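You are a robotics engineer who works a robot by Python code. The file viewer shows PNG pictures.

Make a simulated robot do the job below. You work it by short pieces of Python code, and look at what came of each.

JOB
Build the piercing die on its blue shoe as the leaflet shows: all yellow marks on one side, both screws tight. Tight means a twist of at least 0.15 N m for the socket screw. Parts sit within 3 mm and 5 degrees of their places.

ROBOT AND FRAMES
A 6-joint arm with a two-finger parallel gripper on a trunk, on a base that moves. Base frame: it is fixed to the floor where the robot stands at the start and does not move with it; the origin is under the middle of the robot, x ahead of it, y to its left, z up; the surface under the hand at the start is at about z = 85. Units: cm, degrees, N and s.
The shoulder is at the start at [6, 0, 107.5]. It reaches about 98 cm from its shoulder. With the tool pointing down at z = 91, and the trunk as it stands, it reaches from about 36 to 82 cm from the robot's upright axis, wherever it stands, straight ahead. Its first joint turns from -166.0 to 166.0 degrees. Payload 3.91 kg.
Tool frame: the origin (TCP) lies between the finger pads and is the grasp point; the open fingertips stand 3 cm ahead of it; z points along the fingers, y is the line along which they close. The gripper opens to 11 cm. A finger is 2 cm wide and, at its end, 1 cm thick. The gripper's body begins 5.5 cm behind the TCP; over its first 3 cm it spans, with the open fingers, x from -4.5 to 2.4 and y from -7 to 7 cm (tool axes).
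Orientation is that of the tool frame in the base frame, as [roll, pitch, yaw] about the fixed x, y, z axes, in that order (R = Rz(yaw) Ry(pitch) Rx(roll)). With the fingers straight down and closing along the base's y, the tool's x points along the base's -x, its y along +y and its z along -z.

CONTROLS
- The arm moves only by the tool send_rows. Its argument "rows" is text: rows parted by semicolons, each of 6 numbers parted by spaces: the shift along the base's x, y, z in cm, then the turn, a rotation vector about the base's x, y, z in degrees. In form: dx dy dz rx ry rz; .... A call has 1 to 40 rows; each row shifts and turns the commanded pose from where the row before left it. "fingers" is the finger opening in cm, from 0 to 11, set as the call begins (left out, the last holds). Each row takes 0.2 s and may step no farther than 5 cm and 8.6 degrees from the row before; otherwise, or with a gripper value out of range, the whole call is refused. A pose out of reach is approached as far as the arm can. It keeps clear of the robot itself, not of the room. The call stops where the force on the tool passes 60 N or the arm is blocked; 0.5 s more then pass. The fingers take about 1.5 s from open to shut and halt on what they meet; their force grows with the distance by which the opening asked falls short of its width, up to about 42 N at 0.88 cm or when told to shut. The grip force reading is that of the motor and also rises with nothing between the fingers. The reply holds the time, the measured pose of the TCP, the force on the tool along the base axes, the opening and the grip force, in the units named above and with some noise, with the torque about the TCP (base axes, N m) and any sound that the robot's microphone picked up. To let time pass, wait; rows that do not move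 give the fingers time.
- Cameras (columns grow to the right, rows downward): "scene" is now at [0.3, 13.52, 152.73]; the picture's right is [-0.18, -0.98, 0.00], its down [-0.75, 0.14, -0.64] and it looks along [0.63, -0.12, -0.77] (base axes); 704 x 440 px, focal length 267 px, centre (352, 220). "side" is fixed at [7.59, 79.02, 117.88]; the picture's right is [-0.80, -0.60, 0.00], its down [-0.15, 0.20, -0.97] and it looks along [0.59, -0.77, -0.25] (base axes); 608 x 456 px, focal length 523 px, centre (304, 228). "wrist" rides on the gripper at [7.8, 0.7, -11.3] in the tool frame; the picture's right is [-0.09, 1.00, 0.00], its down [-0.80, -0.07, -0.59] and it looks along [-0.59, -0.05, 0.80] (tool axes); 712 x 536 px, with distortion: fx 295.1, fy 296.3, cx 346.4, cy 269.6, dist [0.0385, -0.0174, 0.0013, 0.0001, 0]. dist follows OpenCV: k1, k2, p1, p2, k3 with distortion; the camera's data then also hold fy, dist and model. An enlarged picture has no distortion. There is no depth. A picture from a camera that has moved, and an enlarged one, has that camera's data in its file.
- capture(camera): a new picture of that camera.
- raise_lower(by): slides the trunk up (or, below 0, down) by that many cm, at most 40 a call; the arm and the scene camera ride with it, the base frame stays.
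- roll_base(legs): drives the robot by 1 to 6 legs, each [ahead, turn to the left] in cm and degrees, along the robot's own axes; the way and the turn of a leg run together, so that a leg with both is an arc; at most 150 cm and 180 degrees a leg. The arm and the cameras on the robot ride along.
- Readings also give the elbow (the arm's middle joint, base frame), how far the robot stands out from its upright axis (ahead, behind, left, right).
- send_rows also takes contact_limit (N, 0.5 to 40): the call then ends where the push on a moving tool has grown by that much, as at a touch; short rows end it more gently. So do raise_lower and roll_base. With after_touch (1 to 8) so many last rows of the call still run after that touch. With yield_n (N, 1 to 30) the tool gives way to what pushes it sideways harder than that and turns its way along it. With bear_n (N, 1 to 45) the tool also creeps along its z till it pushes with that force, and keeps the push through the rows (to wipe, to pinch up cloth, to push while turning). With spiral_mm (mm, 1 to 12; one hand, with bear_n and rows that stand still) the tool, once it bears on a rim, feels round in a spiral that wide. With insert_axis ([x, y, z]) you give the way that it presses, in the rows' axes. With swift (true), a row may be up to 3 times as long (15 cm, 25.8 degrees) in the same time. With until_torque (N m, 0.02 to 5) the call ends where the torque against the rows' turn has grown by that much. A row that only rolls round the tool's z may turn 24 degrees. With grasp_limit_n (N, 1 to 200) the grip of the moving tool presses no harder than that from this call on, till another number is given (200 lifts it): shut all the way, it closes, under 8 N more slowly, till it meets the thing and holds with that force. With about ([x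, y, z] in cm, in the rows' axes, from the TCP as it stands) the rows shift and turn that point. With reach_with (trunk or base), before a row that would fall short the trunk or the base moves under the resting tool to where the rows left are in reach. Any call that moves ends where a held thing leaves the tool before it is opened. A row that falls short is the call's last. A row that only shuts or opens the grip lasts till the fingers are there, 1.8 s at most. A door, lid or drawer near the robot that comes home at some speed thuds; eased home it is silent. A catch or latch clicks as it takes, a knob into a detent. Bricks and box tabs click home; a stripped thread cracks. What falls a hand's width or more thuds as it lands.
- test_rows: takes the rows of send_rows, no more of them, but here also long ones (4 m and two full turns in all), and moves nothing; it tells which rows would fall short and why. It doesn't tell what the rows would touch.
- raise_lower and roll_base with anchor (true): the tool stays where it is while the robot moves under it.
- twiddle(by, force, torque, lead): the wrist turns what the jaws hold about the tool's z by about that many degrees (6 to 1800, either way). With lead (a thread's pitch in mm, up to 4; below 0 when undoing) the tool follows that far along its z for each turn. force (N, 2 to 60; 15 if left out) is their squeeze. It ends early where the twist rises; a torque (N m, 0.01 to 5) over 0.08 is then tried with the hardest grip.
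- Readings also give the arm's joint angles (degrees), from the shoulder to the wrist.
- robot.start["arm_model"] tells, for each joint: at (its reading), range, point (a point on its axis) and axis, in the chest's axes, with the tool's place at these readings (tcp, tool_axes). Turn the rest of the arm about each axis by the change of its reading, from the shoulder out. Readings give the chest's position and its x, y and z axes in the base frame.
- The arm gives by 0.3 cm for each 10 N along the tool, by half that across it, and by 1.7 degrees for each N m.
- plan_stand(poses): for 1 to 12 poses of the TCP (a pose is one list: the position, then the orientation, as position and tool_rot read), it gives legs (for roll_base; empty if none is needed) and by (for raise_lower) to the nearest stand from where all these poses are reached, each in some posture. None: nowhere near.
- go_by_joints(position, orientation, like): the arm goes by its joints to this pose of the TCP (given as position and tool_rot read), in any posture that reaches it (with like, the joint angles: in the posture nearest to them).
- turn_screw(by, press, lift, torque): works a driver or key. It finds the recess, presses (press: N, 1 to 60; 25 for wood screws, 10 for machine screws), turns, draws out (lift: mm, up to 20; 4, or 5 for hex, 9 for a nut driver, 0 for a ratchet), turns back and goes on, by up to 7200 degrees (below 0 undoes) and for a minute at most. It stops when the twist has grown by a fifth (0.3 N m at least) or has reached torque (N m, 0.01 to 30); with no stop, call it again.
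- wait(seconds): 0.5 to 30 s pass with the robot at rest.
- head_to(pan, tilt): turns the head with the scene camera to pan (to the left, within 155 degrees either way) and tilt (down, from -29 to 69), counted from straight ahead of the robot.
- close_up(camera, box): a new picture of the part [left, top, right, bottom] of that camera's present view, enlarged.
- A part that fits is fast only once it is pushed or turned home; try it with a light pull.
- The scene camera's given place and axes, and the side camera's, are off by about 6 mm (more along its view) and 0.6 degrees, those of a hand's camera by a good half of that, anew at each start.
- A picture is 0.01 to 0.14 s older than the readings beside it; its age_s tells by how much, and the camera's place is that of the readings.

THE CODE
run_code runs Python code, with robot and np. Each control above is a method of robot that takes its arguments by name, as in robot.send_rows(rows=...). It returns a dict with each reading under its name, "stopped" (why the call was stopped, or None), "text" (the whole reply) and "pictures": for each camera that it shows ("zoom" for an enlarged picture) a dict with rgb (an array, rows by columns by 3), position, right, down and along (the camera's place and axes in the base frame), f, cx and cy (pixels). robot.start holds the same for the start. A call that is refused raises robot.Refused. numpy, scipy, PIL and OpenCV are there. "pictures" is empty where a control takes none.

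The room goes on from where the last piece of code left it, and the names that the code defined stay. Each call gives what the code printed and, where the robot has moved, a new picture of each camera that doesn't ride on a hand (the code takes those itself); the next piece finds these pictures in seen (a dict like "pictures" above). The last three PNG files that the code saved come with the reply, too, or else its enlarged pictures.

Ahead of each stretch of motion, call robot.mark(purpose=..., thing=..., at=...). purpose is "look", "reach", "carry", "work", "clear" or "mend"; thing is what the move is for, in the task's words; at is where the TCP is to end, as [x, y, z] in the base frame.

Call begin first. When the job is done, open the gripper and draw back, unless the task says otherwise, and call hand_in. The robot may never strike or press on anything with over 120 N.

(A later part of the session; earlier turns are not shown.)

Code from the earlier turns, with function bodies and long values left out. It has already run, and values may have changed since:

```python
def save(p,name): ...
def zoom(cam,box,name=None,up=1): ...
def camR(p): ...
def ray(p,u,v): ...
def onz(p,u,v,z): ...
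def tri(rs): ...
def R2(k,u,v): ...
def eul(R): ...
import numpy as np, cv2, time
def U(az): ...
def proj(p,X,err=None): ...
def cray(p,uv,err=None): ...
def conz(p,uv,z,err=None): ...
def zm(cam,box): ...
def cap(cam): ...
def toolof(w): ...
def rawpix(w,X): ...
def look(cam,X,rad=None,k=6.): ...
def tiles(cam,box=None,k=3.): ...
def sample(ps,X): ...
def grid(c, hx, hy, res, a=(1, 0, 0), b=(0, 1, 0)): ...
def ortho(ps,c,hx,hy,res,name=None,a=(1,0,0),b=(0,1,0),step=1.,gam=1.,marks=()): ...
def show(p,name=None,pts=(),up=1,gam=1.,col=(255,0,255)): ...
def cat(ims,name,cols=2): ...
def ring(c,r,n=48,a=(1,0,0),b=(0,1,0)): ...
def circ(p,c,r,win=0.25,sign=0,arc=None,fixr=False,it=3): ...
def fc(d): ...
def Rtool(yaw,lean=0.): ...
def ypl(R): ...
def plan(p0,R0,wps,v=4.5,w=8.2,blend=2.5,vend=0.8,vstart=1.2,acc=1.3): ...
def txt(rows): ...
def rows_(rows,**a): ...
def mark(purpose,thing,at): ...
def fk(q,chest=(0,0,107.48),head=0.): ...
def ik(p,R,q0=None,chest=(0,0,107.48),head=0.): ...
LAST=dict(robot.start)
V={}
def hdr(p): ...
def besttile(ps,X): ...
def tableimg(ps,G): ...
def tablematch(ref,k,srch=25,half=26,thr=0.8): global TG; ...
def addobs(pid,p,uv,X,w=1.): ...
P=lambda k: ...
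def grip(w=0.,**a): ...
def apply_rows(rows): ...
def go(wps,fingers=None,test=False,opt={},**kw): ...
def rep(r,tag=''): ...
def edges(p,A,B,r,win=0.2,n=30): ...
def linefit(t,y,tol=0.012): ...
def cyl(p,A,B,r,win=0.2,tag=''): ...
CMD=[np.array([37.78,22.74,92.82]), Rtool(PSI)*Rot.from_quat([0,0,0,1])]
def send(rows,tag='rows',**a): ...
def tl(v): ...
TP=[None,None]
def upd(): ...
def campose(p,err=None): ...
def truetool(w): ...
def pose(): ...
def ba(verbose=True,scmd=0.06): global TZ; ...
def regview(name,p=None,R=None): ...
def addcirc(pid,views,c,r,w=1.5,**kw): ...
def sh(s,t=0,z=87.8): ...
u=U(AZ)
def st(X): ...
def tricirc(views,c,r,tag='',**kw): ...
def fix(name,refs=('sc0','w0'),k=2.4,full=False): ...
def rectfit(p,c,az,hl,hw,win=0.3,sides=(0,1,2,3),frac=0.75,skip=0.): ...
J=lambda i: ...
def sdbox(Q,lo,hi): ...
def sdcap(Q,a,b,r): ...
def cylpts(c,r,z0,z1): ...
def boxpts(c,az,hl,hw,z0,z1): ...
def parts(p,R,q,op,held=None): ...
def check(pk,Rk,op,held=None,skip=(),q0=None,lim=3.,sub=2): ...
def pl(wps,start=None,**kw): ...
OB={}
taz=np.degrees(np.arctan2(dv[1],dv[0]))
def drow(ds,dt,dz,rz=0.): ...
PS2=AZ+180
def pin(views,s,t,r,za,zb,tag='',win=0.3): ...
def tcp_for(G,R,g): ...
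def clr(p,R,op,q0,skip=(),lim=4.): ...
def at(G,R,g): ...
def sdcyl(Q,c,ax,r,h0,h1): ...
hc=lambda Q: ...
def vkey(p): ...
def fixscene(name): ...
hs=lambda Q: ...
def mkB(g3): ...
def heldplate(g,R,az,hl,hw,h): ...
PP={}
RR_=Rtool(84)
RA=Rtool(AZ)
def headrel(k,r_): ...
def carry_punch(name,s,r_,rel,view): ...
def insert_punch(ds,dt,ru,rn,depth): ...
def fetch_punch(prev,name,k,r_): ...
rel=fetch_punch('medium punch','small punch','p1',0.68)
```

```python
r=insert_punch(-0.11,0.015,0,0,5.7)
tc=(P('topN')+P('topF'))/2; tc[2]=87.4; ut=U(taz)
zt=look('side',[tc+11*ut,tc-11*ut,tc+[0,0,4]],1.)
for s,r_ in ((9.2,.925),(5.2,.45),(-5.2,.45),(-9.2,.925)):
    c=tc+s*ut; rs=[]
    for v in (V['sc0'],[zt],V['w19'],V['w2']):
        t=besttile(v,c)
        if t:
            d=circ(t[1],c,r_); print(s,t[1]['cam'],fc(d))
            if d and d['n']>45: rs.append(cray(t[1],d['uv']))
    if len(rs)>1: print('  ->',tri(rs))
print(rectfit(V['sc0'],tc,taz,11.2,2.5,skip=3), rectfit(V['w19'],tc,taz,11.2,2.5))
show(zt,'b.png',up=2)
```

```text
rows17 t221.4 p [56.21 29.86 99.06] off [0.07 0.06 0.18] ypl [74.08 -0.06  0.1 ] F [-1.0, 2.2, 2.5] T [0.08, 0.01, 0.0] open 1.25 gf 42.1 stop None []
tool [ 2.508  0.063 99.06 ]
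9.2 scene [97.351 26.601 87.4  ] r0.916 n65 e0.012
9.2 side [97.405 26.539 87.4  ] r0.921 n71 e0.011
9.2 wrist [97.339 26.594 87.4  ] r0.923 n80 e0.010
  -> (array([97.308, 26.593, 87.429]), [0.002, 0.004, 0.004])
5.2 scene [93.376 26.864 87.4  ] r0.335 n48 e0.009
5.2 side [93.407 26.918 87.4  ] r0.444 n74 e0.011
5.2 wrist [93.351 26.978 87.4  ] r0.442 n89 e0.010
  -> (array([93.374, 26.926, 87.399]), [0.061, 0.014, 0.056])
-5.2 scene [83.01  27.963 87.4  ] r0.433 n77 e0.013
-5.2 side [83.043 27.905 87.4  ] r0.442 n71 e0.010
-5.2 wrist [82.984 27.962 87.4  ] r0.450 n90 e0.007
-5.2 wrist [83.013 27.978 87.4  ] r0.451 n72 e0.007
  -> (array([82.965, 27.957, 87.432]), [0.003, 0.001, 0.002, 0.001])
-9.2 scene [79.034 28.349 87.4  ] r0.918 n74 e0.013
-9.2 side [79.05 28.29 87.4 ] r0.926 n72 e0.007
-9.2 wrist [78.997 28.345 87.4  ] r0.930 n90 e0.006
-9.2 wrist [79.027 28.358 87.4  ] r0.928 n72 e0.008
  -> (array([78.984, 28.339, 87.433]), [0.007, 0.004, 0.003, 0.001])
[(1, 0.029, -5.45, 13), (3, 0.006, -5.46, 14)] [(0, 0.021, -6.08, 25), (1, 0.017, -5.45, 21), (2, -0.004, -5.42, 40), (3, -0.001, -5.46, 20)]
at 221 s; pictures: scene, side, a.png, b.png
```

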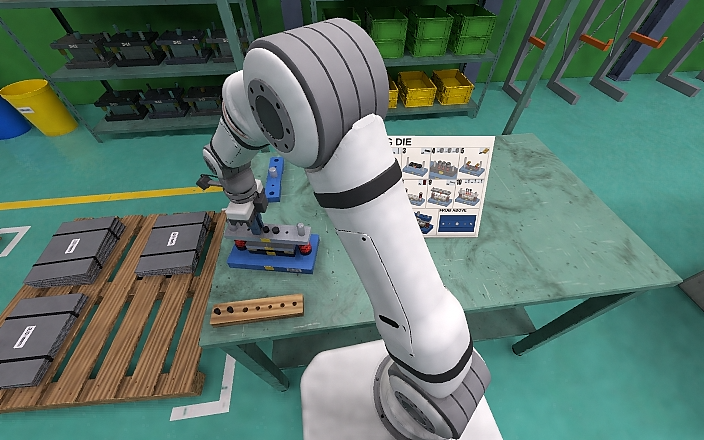

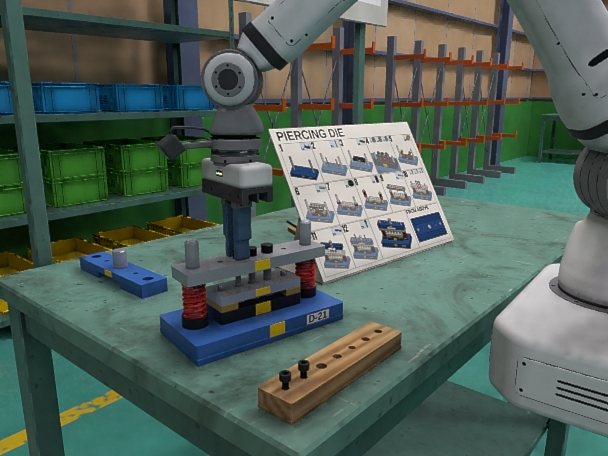

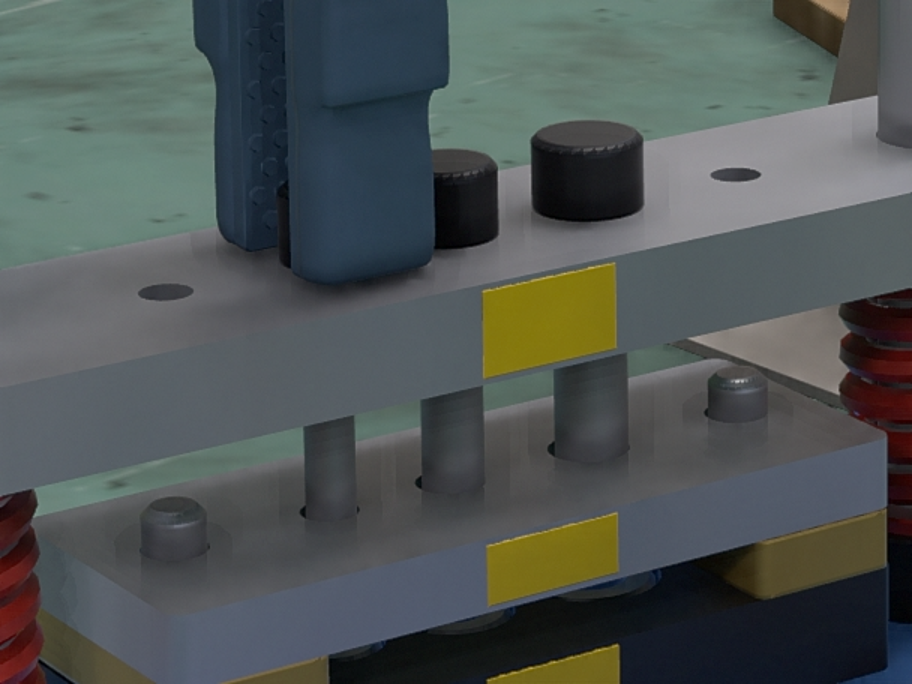

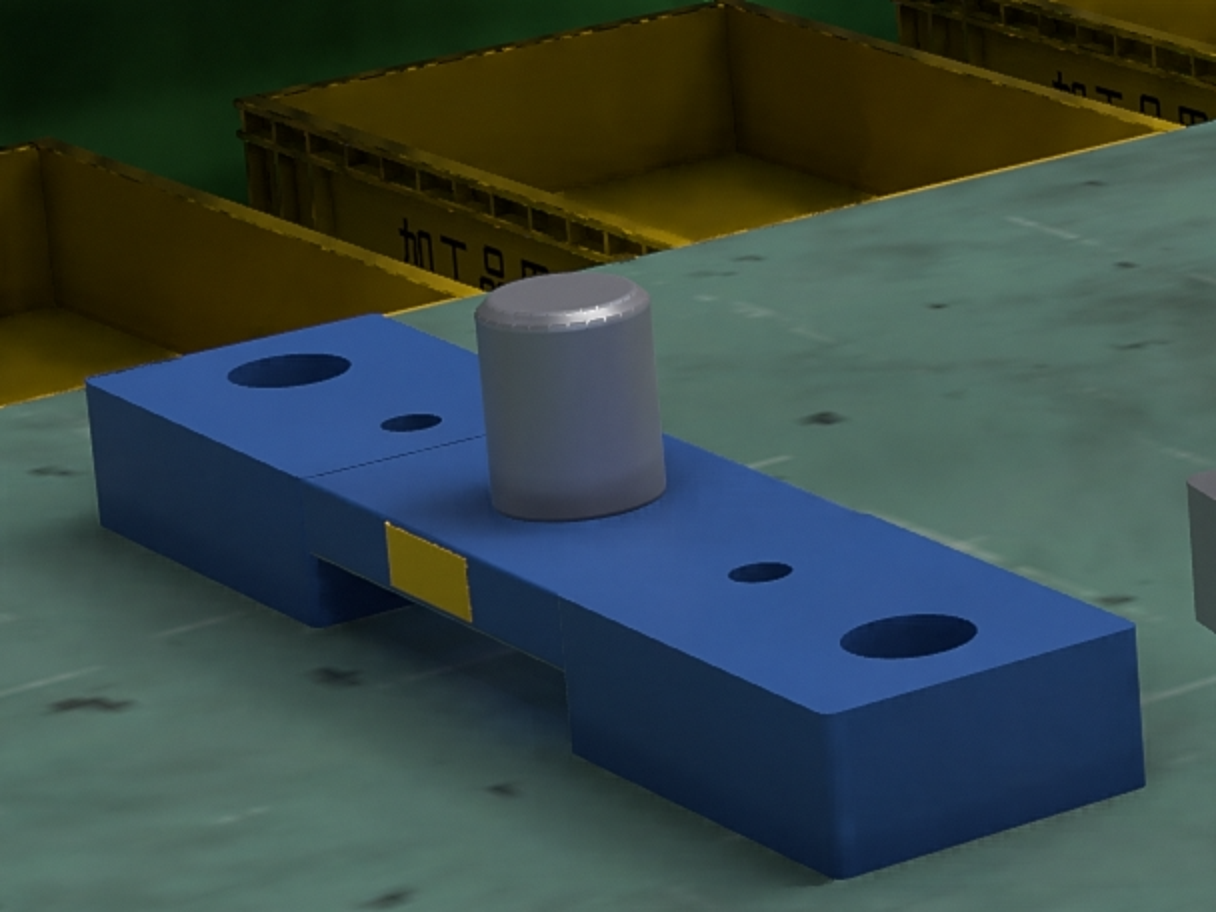

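```python
tc=np.array([88.146,27.466,87.43]); taz=-5.44
R5=Rtool(taz+180,18); g5=np.array([0,0,1.97])+R5.inv().apply([0,0,0.6]); R5s=Rtool(PS2,18)
OB['heads']=np.concatenate([cylpts(sh(s),r_,95.9,97.1) for s,r_ in ((2.5,.7),(.3,.8),(-2.3,.9))])
OB['rack']=np.concatenate([cylpts(P(k),0.65,87,89.3) for k in ('s1','s2')])
c=CMD[0]
wpsA=[(c+[0,0,3],RA),(sh(2.5,7,102.5),Rtool(88,2)),at(tc+[-4,0.4,7.5],Rtool(taz+176,17),g5),at(tc+[0,0,4],R5,g5),at(tc,R5,g5)]
q=check(*pl(wpsA,blend=1.2,vend=0.4,acc=0.9),6.6)
ht=heldplate(g5,R5,taz,11.2,2.5,2.43)
wpsB=[at(tc+[0,0,3],R5,g5),at([82,27.5,98],Rtool(190,18),g5),at([71,25,103.6],Rtool(238,18),g5),at(sh(0,5,103.8),R5s,g5),at(sh(0,0,103.7),R5s,g5),at(sh(0,0,102.8),R5s,g5)]
kw=dict(blend=1.5,vend=0.3,acc=0.7,v=3.5,w=6.5,vstart=0.7)
q=check(*pl(wpsB,start=wpsA[-1],**kw),5,held=ht,q0=q,skip=('top',),lim=4)
q=check(*pl([at(sh(0,0,98.33),R5s,g5)],start=wpsB[-1]),6.4,q0=q,skip=('top',))
```

```text
rows 19 ik err 0.00 q min [-35.  25.   0.  50. -13.  48.  34.] max [-23.  66.   0. 105.   0.  58. 141.] max step [2. 5. 0. 6. 2. 3. 9.]
   [(('finger', 'plate'), (0.78, 0.0)), (('finger', 'top'), (0.8, 19.0)), (('finger', 'heads'), (2.03, 2.5))]
rows 21 ik err 0.00 q min [-28.  16.   0.  50. -11.  38. -64.] max [-20.  66.   0. 115.  21.  51.  34.] max step [2. 5. 0. 7. 3. 2. 9.]
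   [(('held', 'pilR'), (0.85, 21.0)), (('held', 'pilL'), (0.85, 21.0)), (('held', 'heads'), (3.27, 21.0))]
rows 4 ik err 0.00 q min [-28.  16.   0. 115.  21.  32. -66.] max [-28.  20.   0. 118.  25.  38. -62.] max step [0. 2. 0. 1. 1. 2. 2.]
   [(('finger', 'plate'), (0.89, 4.0)), (('finger', 'heads'), (2.42, 3.5))]
at 221 s; pictures: none, as the robot has not moved
```

```python
mark('clear','small punch',c+[0,0,3])
grip(3.0)
mark('reach','blue top plate',at(tc,R5,g5)[0])
wpsA[-1]=(wpsA[-1][0]+[0.05,0.05,0.05],R5)
go(wpsA,blend=1.2,vend=0.4,acc=0.9,fingers=6.6)
fix('w26',refs=('sc0',))
print('centre in tool',TP[1].inv().apply(tc-TP[0]),g5,'offset',tl(g5)-tc)
zw=look('wrist',[tc-10*U(taz),tc+[0,0,3.2]],2.5)
for s,r_ in ((-5.2,.45),(-9.2,.925)): print(fc(circ(zw,tc+s*U(taz),r_)),tc+s*U(taz))
cat([show(zw),show(look('side',[tc,tc+[0,0,8]],6))],'a.png')
```

```text
grip t222.5 p [56.   29.82 98.87] off [-0.15  0.02 -0.01] ypl [73.97  0.17  0.12] F [0.2, -0.5, 0.1] T [-0.01, 0.01, 0.0] open 3.04 gf 0.1 stop None ['mean force: [-0.16, -0.27, 0.58]']
go19 t226.8 p [87.64 27.5  88.87] off [ 0.05 -0.07  0.12] ypl [175.09  17.79   0.22] F [0.3, 0.2, -0.6] T [-0.04, -0.05, -0.01] open 6.63 gf 0.1 stop None []
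sc0 w26 32 matches; shift [ 0.213 -0.277  0.   ] sd [0.096 0.175 0.   ]
fix [-0.059  0.126 -0.152  0.035  0.041 -0.04 ] true-cmd [-0.014  0.049 -0.039] ypl [175.04  17.75   0.25]
centre in tool [-0.164 -0.114  1.399] [-0.185  0.     1.399] offset [0.031 0.112 0.007]
[82.969 27.964 87.43 ] r0.449 n90 e0.007 [82.969 27.959 87.43 ]
[78.981 28.344 87.43 ] r0.933 n64 e0.005 [78.987 28.338 87.43 ]
at 227 s; pictures: scene, side, a.png
```

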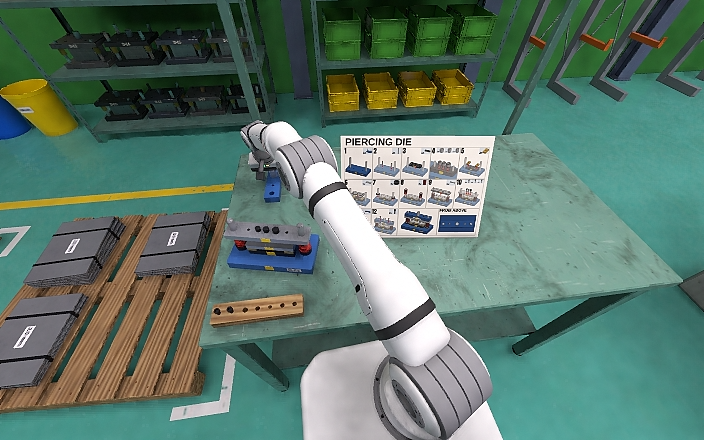

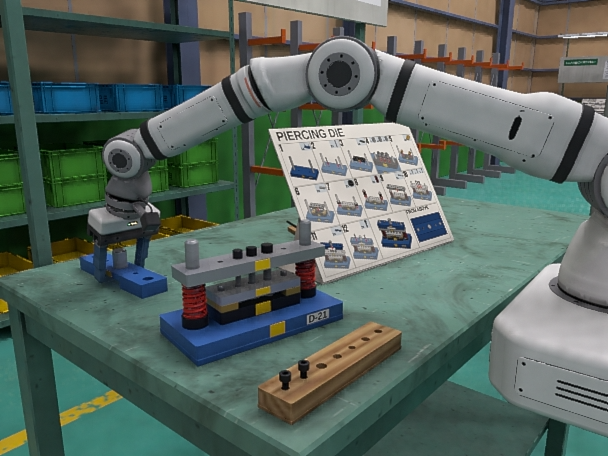

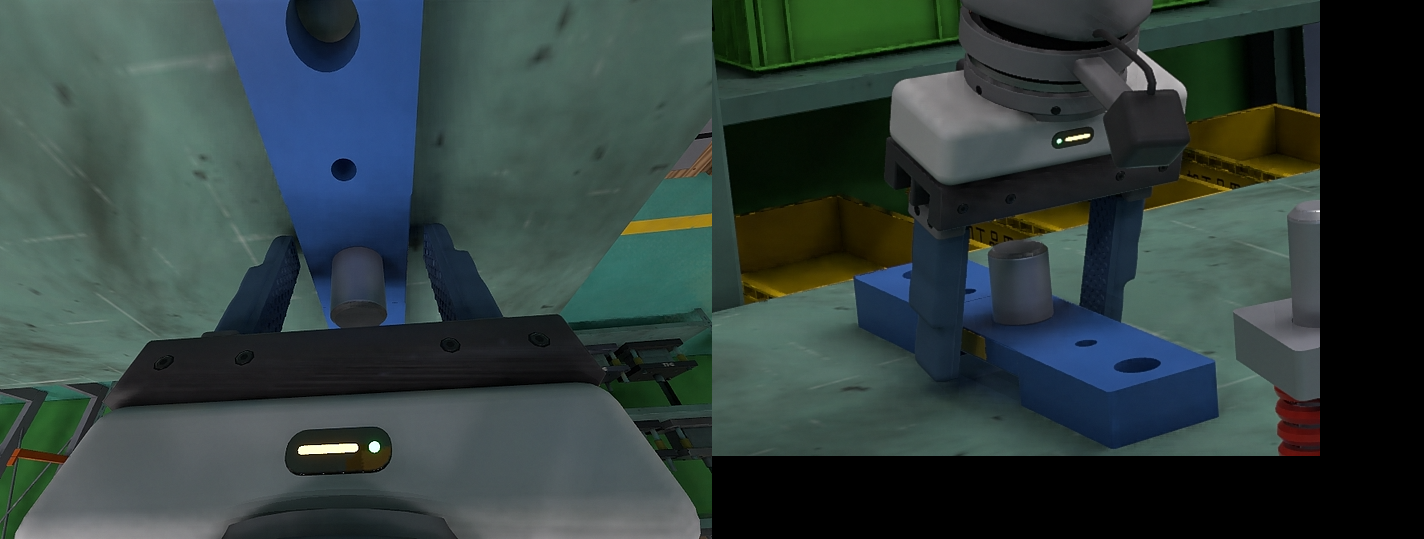

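```python
grip(0.)
zw0=zm('wrist',[200,0,500,300])
mark('carry','blue top plate',at(sh(0,0,98.33),R5s,g5)[0])
c=CMD[0]
go([(c+[0,0,1.2],R5),(c+[-0.8,0,3.0],R5)],blend=0.6,vstart=0.5,acc=0.6,vend=0.8)
zw=zm('wrist',[200,0,500,300])
cat([show(zw0),show(zw),show(look('side',[tc+11*U(taz),tc-11*U(taz)+[0,0,6]],2))],'a.png')
```

```text
grip t228.5 p [87.49 27.45 88.81] off [-0.1  -0.13  0.05] ypl [175.09  17.69   0.13] F [1.7, -1.2, 0.3] T [0.15, 0.17, 0.06] open 4.93 gf 41.4 stop None ['mean force: [-0.52, -0.27, 0.3]']
go4 t229.6 p [86.75 27.41 91.77] off [-0.04 -0.16  0.02] ypl [174.95  17.65   0.18] F [-0.5, -0.6, -7.0] T [-0.01, -0.01, 0.01] open 4.93 gf 41.7 stop None []
at 230 s; pictures: scene, side, a.png
```

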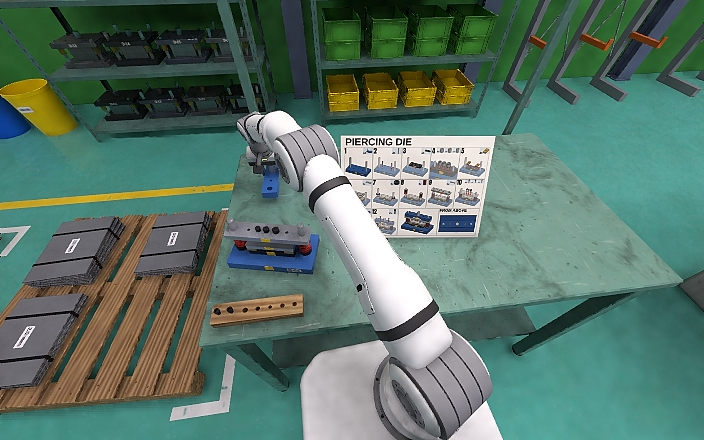

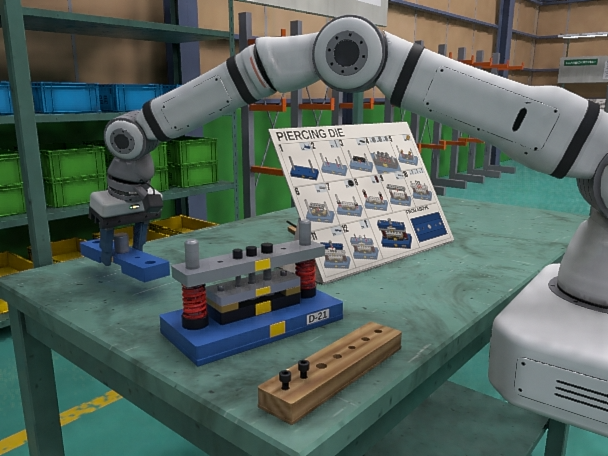

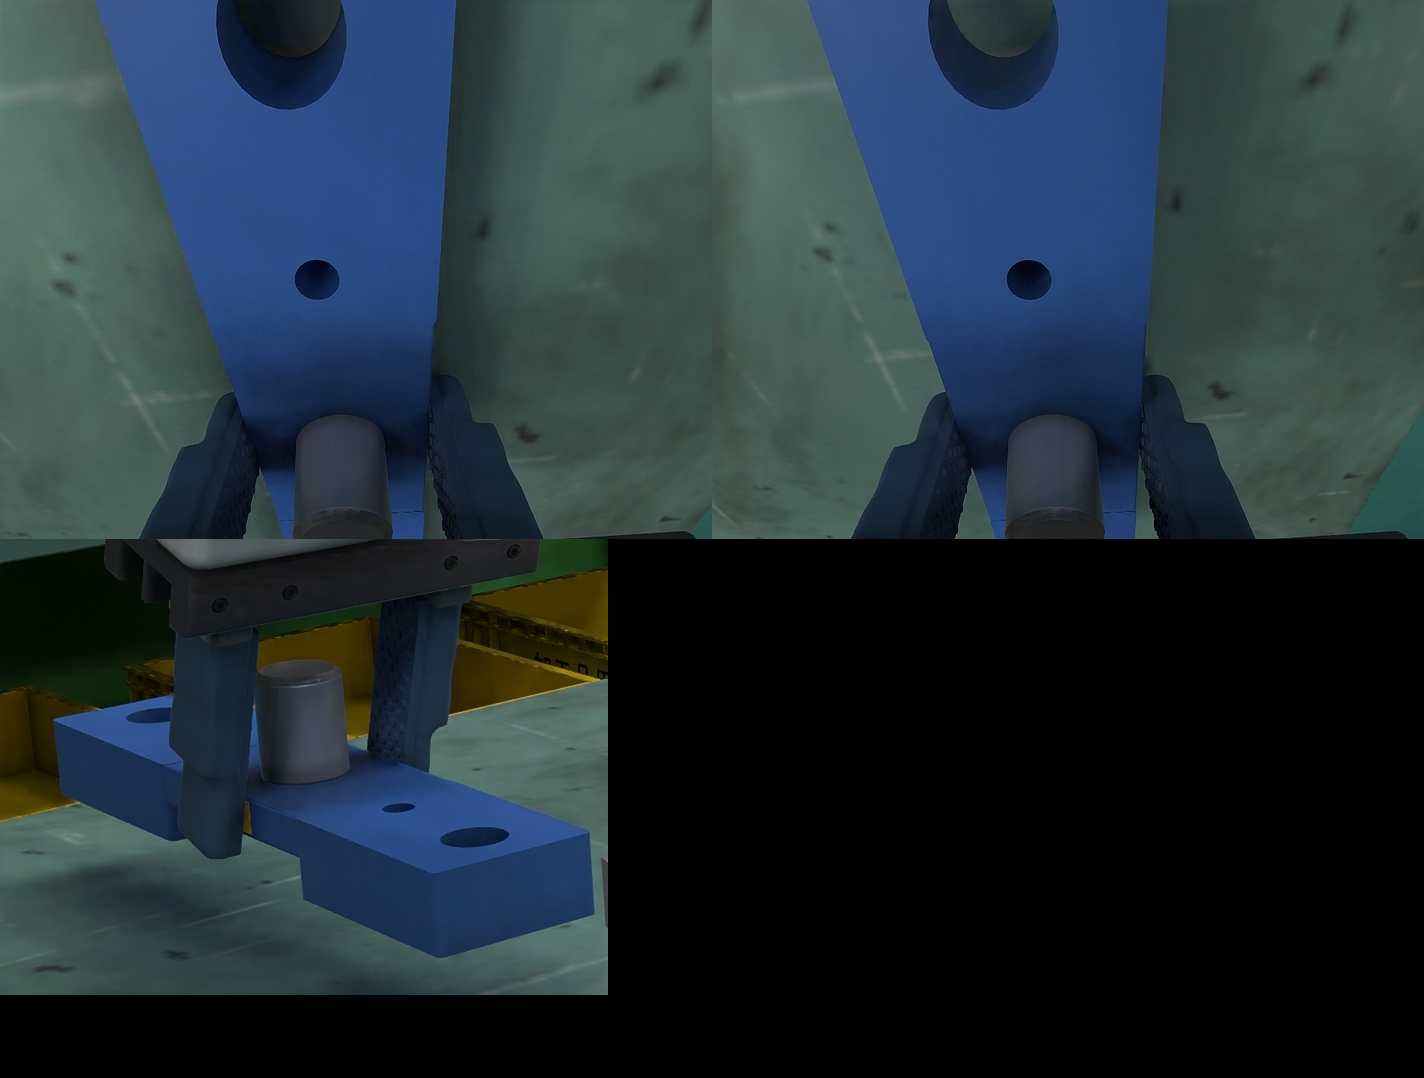

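```python
R5s=Rtool(PS2,17.8)
wpsB=[at([82,27.5,98],Rtool(190,18),g5),at([71,25,103.6],Rtool(238,18),g5),at(sh(0,5,103.8),R5s,g5),at(sh(0,0,103.7),R5s,g5),at(sh(0,0,102.7),R5s,g5)]
kw=dict(blend=1.5,vend=0.3,acc=0.8,v=4,w=7.5,vstart=1.0)
q=check(*pl(wpsB,**kw),5,held=ht,skip=('top',),lim=4)
go(wpsB,**kw)
fix('w27')
G=tl(g5); print('G',st(G))
zw=look('wrist',[G-9.2*u,G],1.5); zsd=look('side',[G+11*u,G-11*u,sh(9.2,0,96)],1); zsc=look('scene',[G],2)
cat([show(z,None,[ring(G+9.2*u,.925),ring(G-9.2*u,.925)],gam=0.8) for z in (zw,zsd,zsc)],'a.png')
for s,r_ in ((9.2,.925),(5.2,.45),(-5.2,.45),(-9.2,.925)):
    tricirc(([look('wrist',G+s*u,1.3)] if s<0 else [])+[look('side',G+s*u,1.3),zsc],G+s*u,r_,s,win=0.35)
```

```text
rows 18 ik err 0.00 q min [-28.  16.   0.  52. -11.  38. -63.] max [-20.  62.   0. 115.  21.  50.  34.] max step [ 2.  5.  0.  6.  3.  2. 10.]
   [(('held', 'pilL'), (0.71, 18.0)), (('held', 'pilR'), (0.78, 18.0)), (('held', 'heads'), (3.16, 18.0))]
go18 t231.6 p [ 78.03  26.53 101.44] off [0. 0. 0.] ypl [205.6   18.09   0.19] F [-0.3, 0.6, -0.4] T [-0.04, 0.05, 0.01] open 0.0 gf 3.3 stop stopped in row 8: the held thing left the tool ['heard: thud', '']
sc0 w27 70 matches; shift [0.078 0.039 0.   ] sd [0.067 0.047 0.   ]
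w0 w27 23 matches; shift [0.004 0.085 0.   ] sd [0.031 0.048 0.   ]
fix [ 0.047  0.006 -0.095 -0.047  0.037 -0.094] true-cmd [ 0.048 -0.018 -0.105] ypl [205.51  18.04   0.16]
G [  5.707  22.46  100.064]
    side [ 15.193  22.808 100.064] r0.977 n37
    scene [ 14.831  22.949 100.064] r1.011 n36
9.2 shoe coords [15.037 23.234 99.909] [0.075, 0.075]
    side [ 11.093  22.406 100.064] r0.372 n39
    scene [ 10.684  22.64  100.064] r0.433 n46
5.2 shoe coords [10.882 22.945 99.889] [0.071, 0.071]
    wrist [  0.83   22.659 100.064] r0.404 n38
    scene [  0.685  22.319 100.064] r0.368 n40
-5.2 shoe coords [ 1.016 23.255 99.368] [0.07, 0.07]
at 232 s; pictures: scene, side, a.png
```

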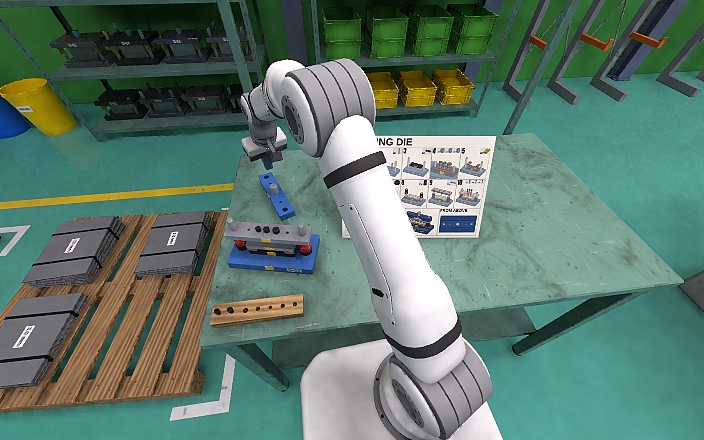

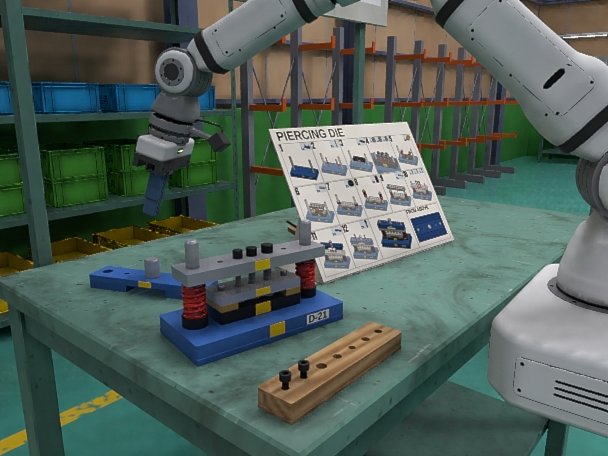

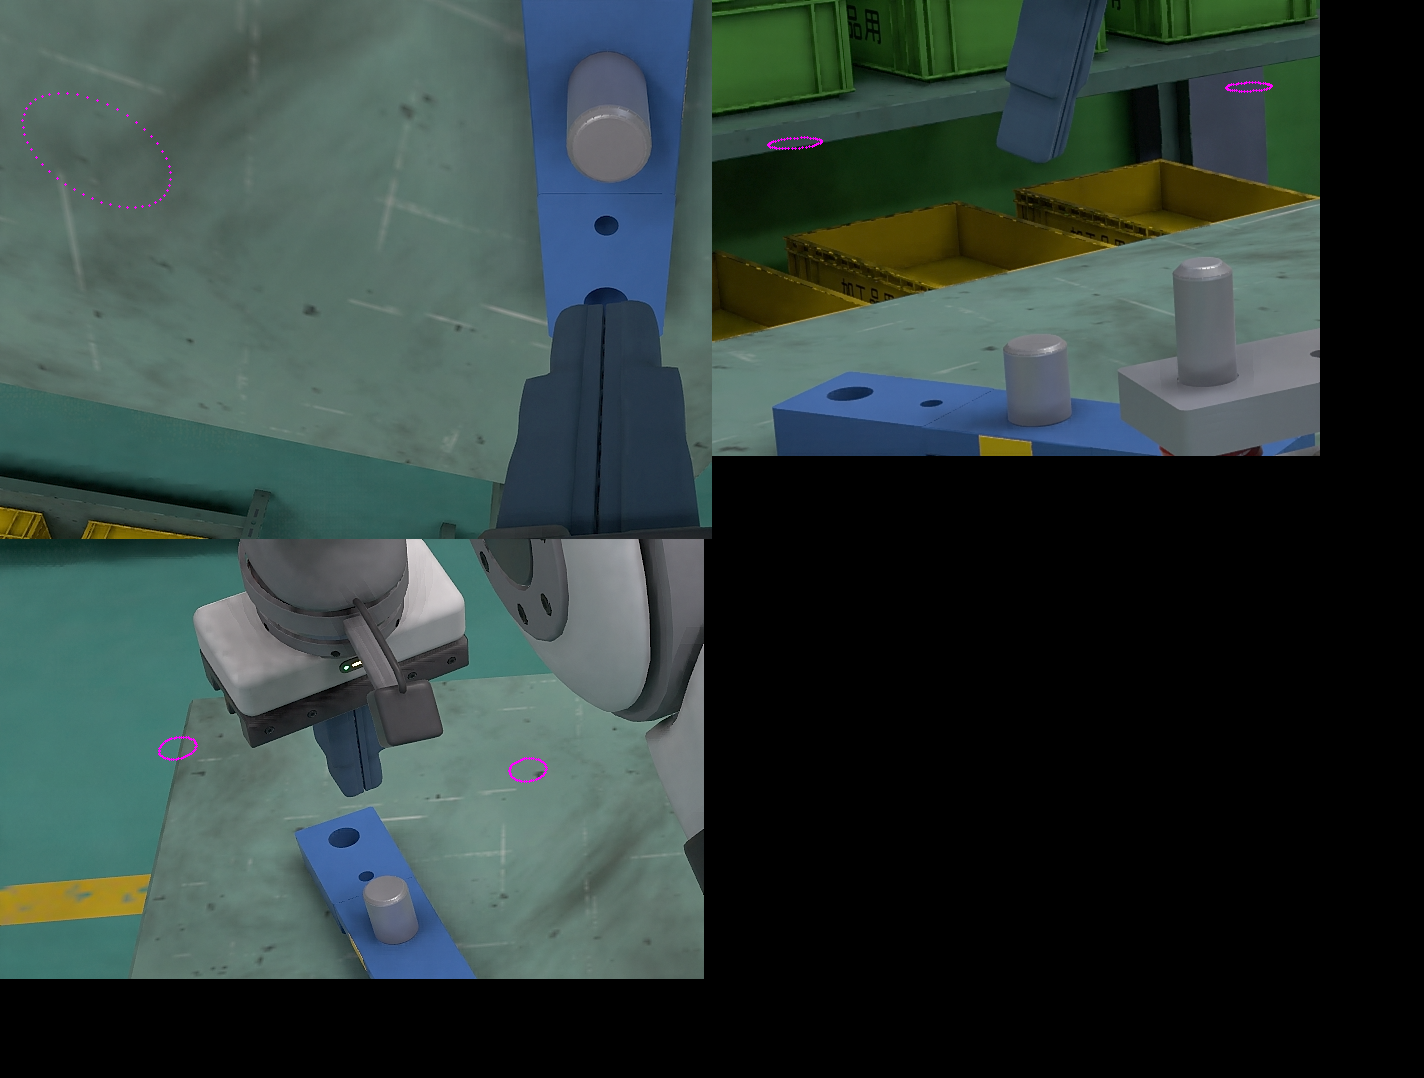

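```python
print(LAST['text'])
zsc=look('scene',[sh(0,0,90),[80,26,87]],6)
ortho(V['w27'],np.array([76,25,87.43]),14,12,0.03,'a.png',step=2)
show(zsc,'b.png',up=2)
zs2=look('scene',[sh(0,0,93)],2)
pin([look('side',[sh(9.2,0,97)],6),zs2],9.2,0.0,0.9,99,96.8,'pilL');pin([look('side',[sh(-9.2,0,97)],6),zs2],-9.2,0.0,0.9,99,96.8,'pilR')
show(look('side',[sh(12,0,86),sh(-12,0,100),[88,32,86]],1),'c.png',up=2)
```

```text
clock: 231.6
position: [78.03, 26.36, 101.54]
tool_rot: [179.7, 18.2, -154.5]
contact_force: [-0.3, 0.6, -0.4]
ft_torque: [-0.04, 0.05, 0.01]
opening: 0.0
gripper_force: 3.3
joint angles: [-22.0, 40.4, 0.0, 78.4, 1.8, 43.1, -4.7]
elbow: [40.4, 10.76, 135.56]
joints allow a turn about the tool's z of: [170.0, -160.0]
trunk travel left (down, up): [-50.0, 11.0]
robot x, y, heading: [7.8, 0.45, 0.0]
stands out: [73.3, 26.0, 31.7, 26.3]
chest position: [7.95, 0.01, 107.39]
chest axes: [[1.0, 0.0, -0.0015], [0.0, 1.0, -0.0007], [0.0015, 0.0007, 1.0]]
head pan, tilt: [-10.5, 50.1]
heard: thud

     side dir [-0.65 -0.76  0.  ] offA -0.007 offB -0.000 r 0.892 n 24
     scene dir [ 0.41 -0.91  0.  ] offA 0.032 offB 0.014 r 0.906 n 16
pilL at 99 [9.191 0.038] at 96.8 [9.194 0.014]
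     side dir [-0.8 -0.6  0. ] offA 0.007 offB 0.001 r 0.900 n 19
     scene dir [ 0.1  -0.99  0.  ] offA 0.060 offB 0.042 r 0.898 n 22
pilR at 99 [-9.246  0.048] at 96.8 [-9.23   0.038]
at 232 s; pictures: a.png, b.png, c.png
```

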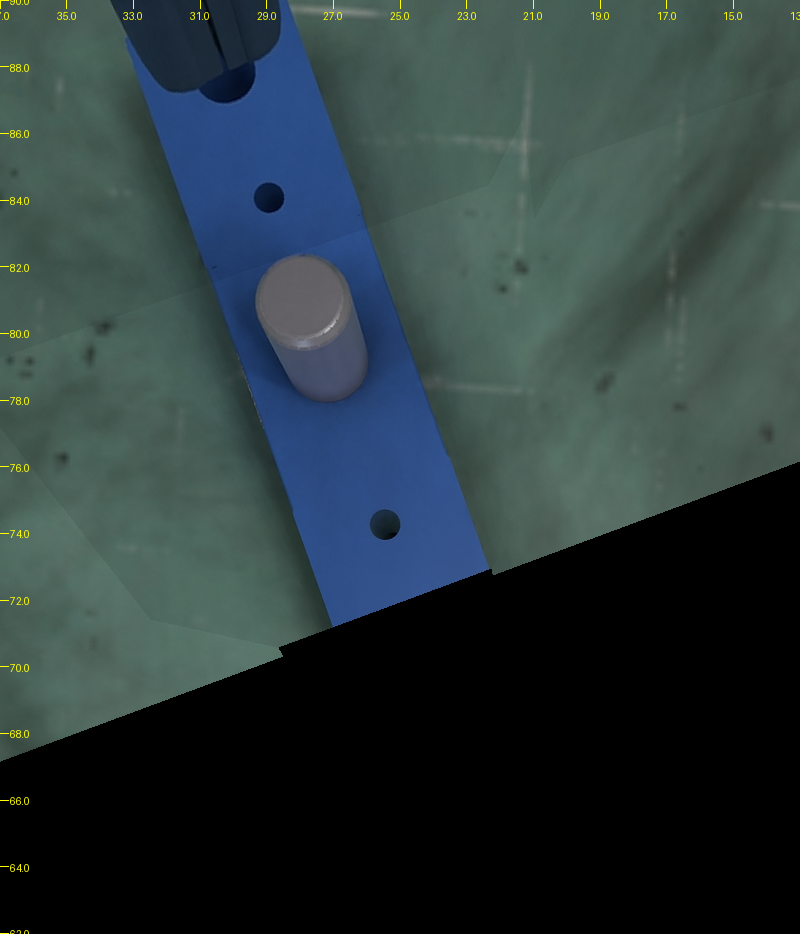

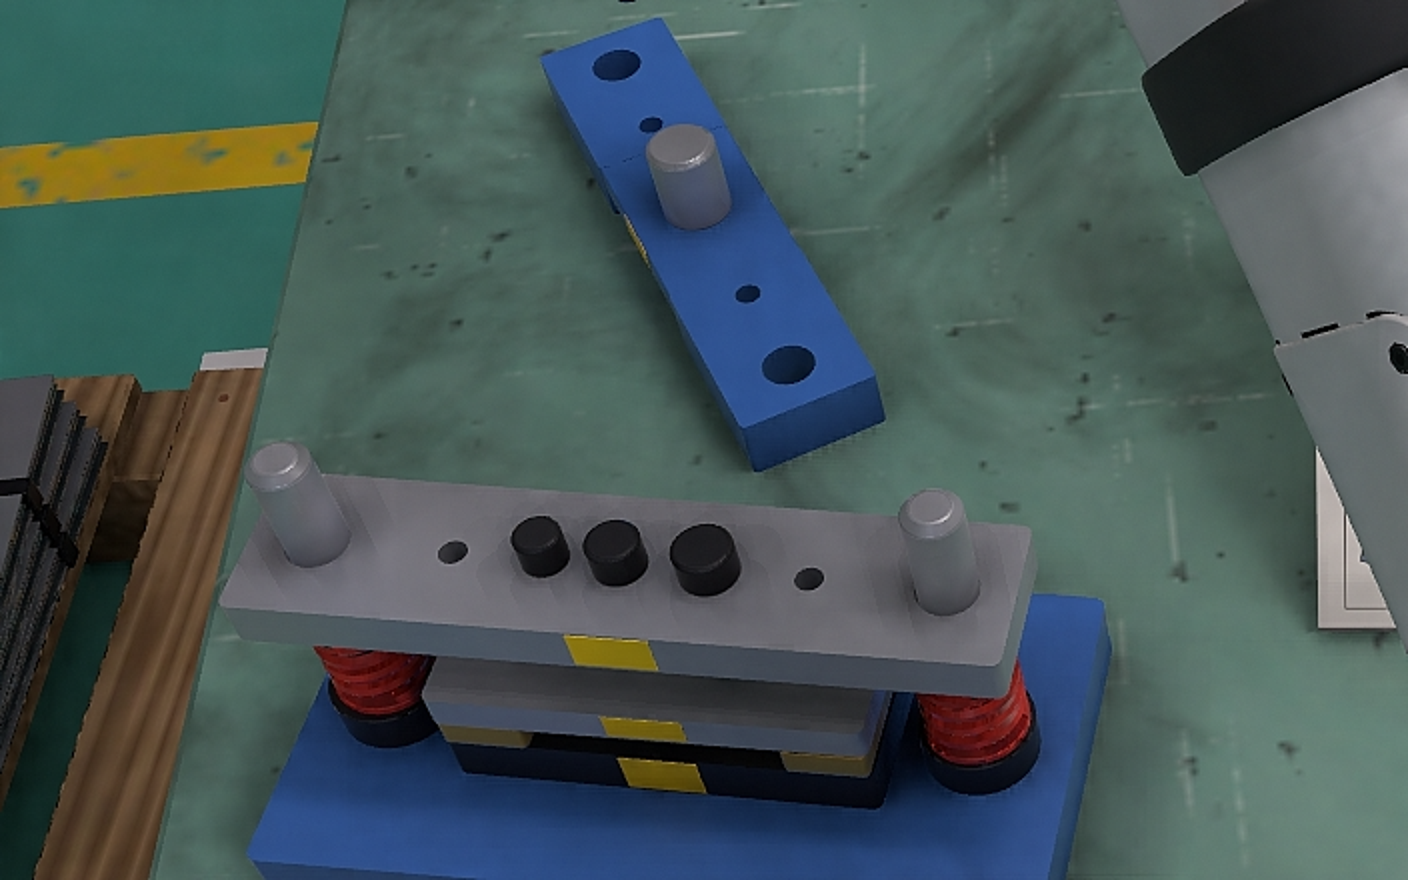

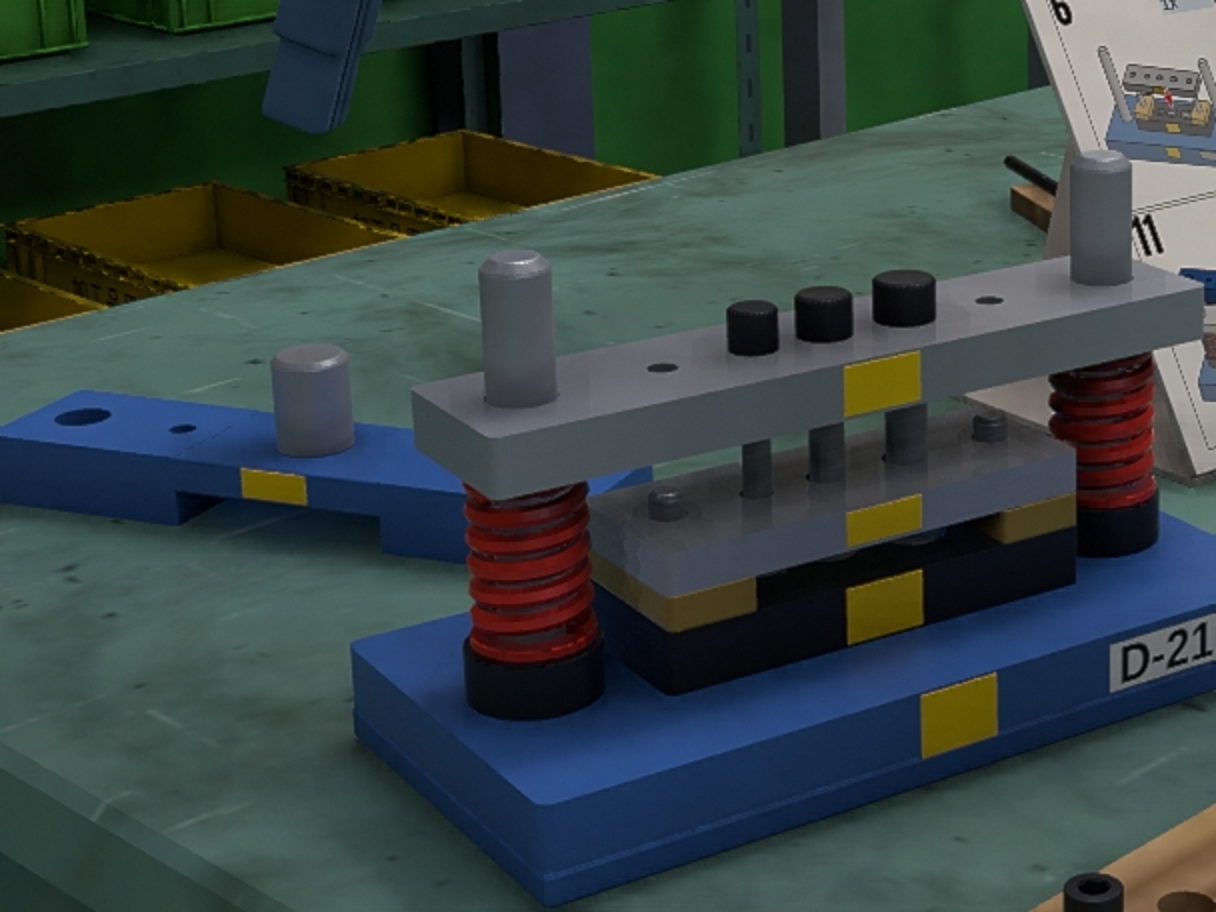

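```python
a=circ(look('wrist',[74.3,25.45,87.43],1),[74.3,25.45,87.43],0.45)['c']; b=circ(look('wrist',[84.08,28.93,87.43],1),[84.08,28.93,87.43],0.45)['c']
tc=(a+b)/2; dv=b-a; taz=np.degrees(np.arctan2(dv[1],dv[0])); print(tc,taz,np.linalg.norm(dv))
OB['top']=np.concatenate([boxpts(tc,taz,11.2,2.5,85,87.4),cylpts(tc,1.25,87.4,90.6)])
R5=Rtool(taz+180-0.3); g5=np.array([0,0,0.85])
wpsA=[at(tc+[0,0,6.5],R5,g5),at(tc,R5,g5)]
kw=dict(blend=1.2,vend=0.4,acc=0.8,v=2.5)
q=check(*pl(wpsA,**kw),6.6)
mark('mend','blue top plate',at(tc,R5,g5)[0])
go(wpsA,fingers=6.6,**kw)
fix('w28',refs=('sc0',))
print('centre in tool',TP[1].inv().apply(tc-TP[0]),g5,'offset',tl(g5)-tc)
zw=look('wrist',[tc-7*U(taz),tc+[0,0,3.2]],2.5)
cat([show(zw),show(look('side',[tc,tc+[0,0,8]],6))],'a.png')
```

```text
[79.176 27.197 87.43 ] 19.54132312983832 10.404153487692804
rows 8 ik err 0.00 q min [-23.  41.   0.  58.   0.  43.  -5.] max [-22.  61.   0.  78.   2.  66.   3.] max step [0. 6. 0. 8. 1. 8. 3.]
   [(('finger', 'top'), (0.8, 8.0))]
go8 t233.9 p [79.07 26.99 88.34] off [-0.1  -0.21  0.06] ypl [199.12   0.27  -0.22] F [0.8, 0.5, 0.0] T [0.01, 0.01, -0.03] open 6.57 gf 0.0 stop None []
sc0 w28 25 matches; shift [-0.005 -0.003  0.   ] sd [0.047 0.069 0.   ]
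fix [-0.019  0.037  0.086  0.005  0.055 -0.014] true-cmd [-0.133 -0.176  0.138] ypl [199.1    0.22  -0.19]
centre in tool [-0.178  0.126  0.989] [0.   0.   0.85] offset [-0.128 -0.177  0.138]
at 234 s; pictures: scene, side, a.png
```

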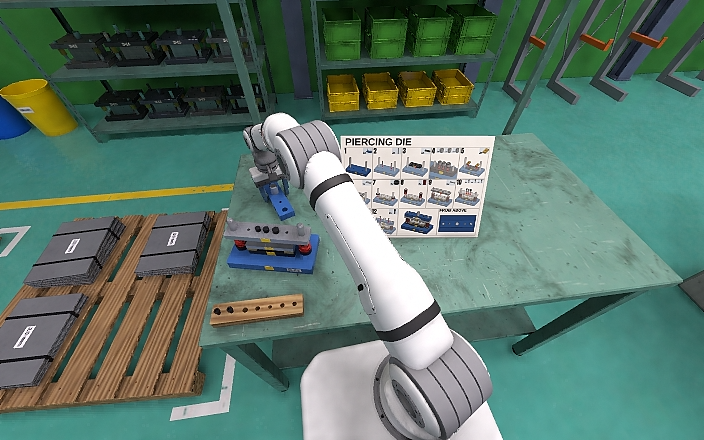

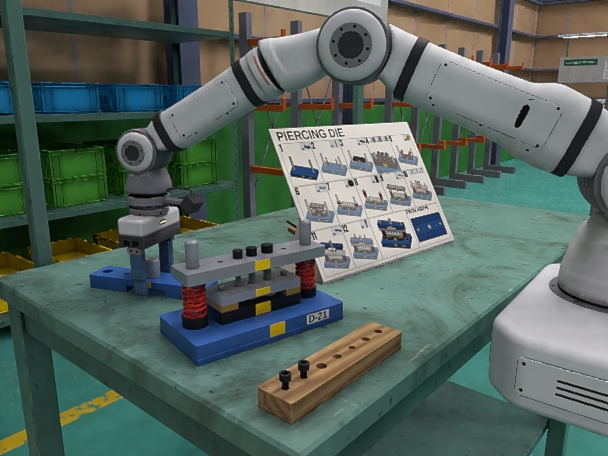

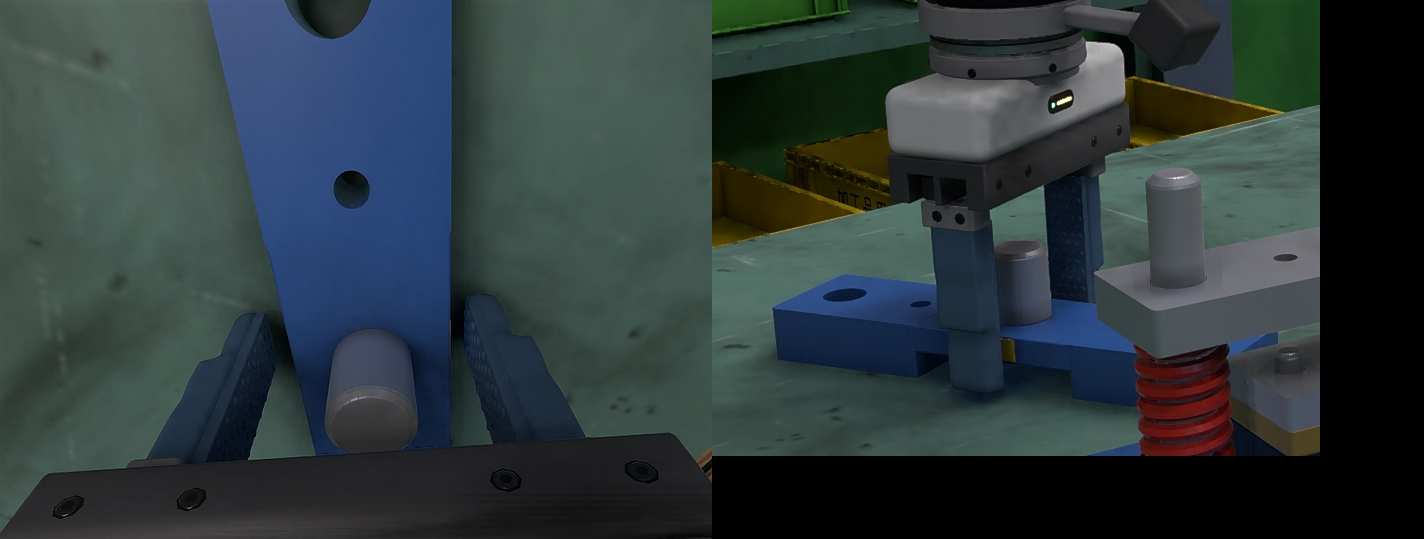

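```python
grip(0.)
zw0=zm('wrist',[200,0,500,300])
g5=np.array([-0.18,0,0.98]); R5s=Rtool(PS2,0.1); ht=heldplate(g5,R5,taz,11.2,2.5,2.43)
c=CMD[0]
wpsB=[(c+[0,0,2.2],R5),at(sh(0,13,91.5),R5s,g5)]
kw=dict(blend=1.0,vend=0.8,acc=0.6,v=2.8,w=6,vstart=0.5)
q=check(*pl(wpsB,**kw),5,held=ht,skip=('top',),lim=4)
wpsC=[at(sh(0,9,101),R5s,g5),at(sh(0,5.5,103.4),R5s,g5),at(sh(0,0,103.4),R5s,g5),at(sh(0,0,102.6),R5s,g5)]
kw2=dict(blend=1.0,vend=0.3,acc=0.6,v=2.8,vstart=0.6)
q=check(*pl(wpsC,start=wpsB[-1],**kw2),5,held=ht,q0=q,skip=('top',),lim=4)
mark('mend','blue top plate',at(sh(0,0,98.33),R5s,g5)[0])
go(wpsB,**kw)
zw=zm('wrist',[200,0,500,300])
cat([show(zw0),show(zw)],'a.png')
```

```text
grip t234.9 p [79.09 27.01 88.29] off [-0.09 -0.19  0.01] ypl [199.15   0.29  -0.24] F [-1.4, -0.1, 0.9] T [0.09, 0.07, 0.03] open 4.89 gf 41.9 stop None ['mean force: [-0.18, 0.68, -0.03]']
rows 14 ik err 0.00 q min [-24.  41.   0.  59.  -0.  48. -51.] max [-23.  61.   0.  91.   0.  62.   3.] max step [0. 2. 0. 4. 0. 2. 6.]
   [(('finger', 'shoe'), (3.88, 14.0))]
rows 12 ik err 0.00 q min [-33.  21.   0.  91.   0.  48. -51.] max [-24.  41.   0. 106.   0.  56. -41.] max step [2. 3. 0. 3. 0. 2. 2.]
   [(('held', 'pilR'), (0.63, 12.0)), (('held', 'pilL'), (0.66, 12.0)), (('held', 'heads'), (3.06, 12.0)), (('finger', 'shoe'), (3.88, 0.0)), (('finger', 'heads'), (3.88, 12.0)), (('finger', 'plate'), (3.89, 5.5))]
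go14 t238.1 p [67.89 23.44 92.62] off [-0.01 -0.27  0.14] ypl [253.78   0.35  -0.17] F [0.8, -0.2, -6.9] T [-0.03, 0.01, -0.01] open 4.89 gf 41.6 stop None []
at 238 s; pictures: scene, side, a.png
```

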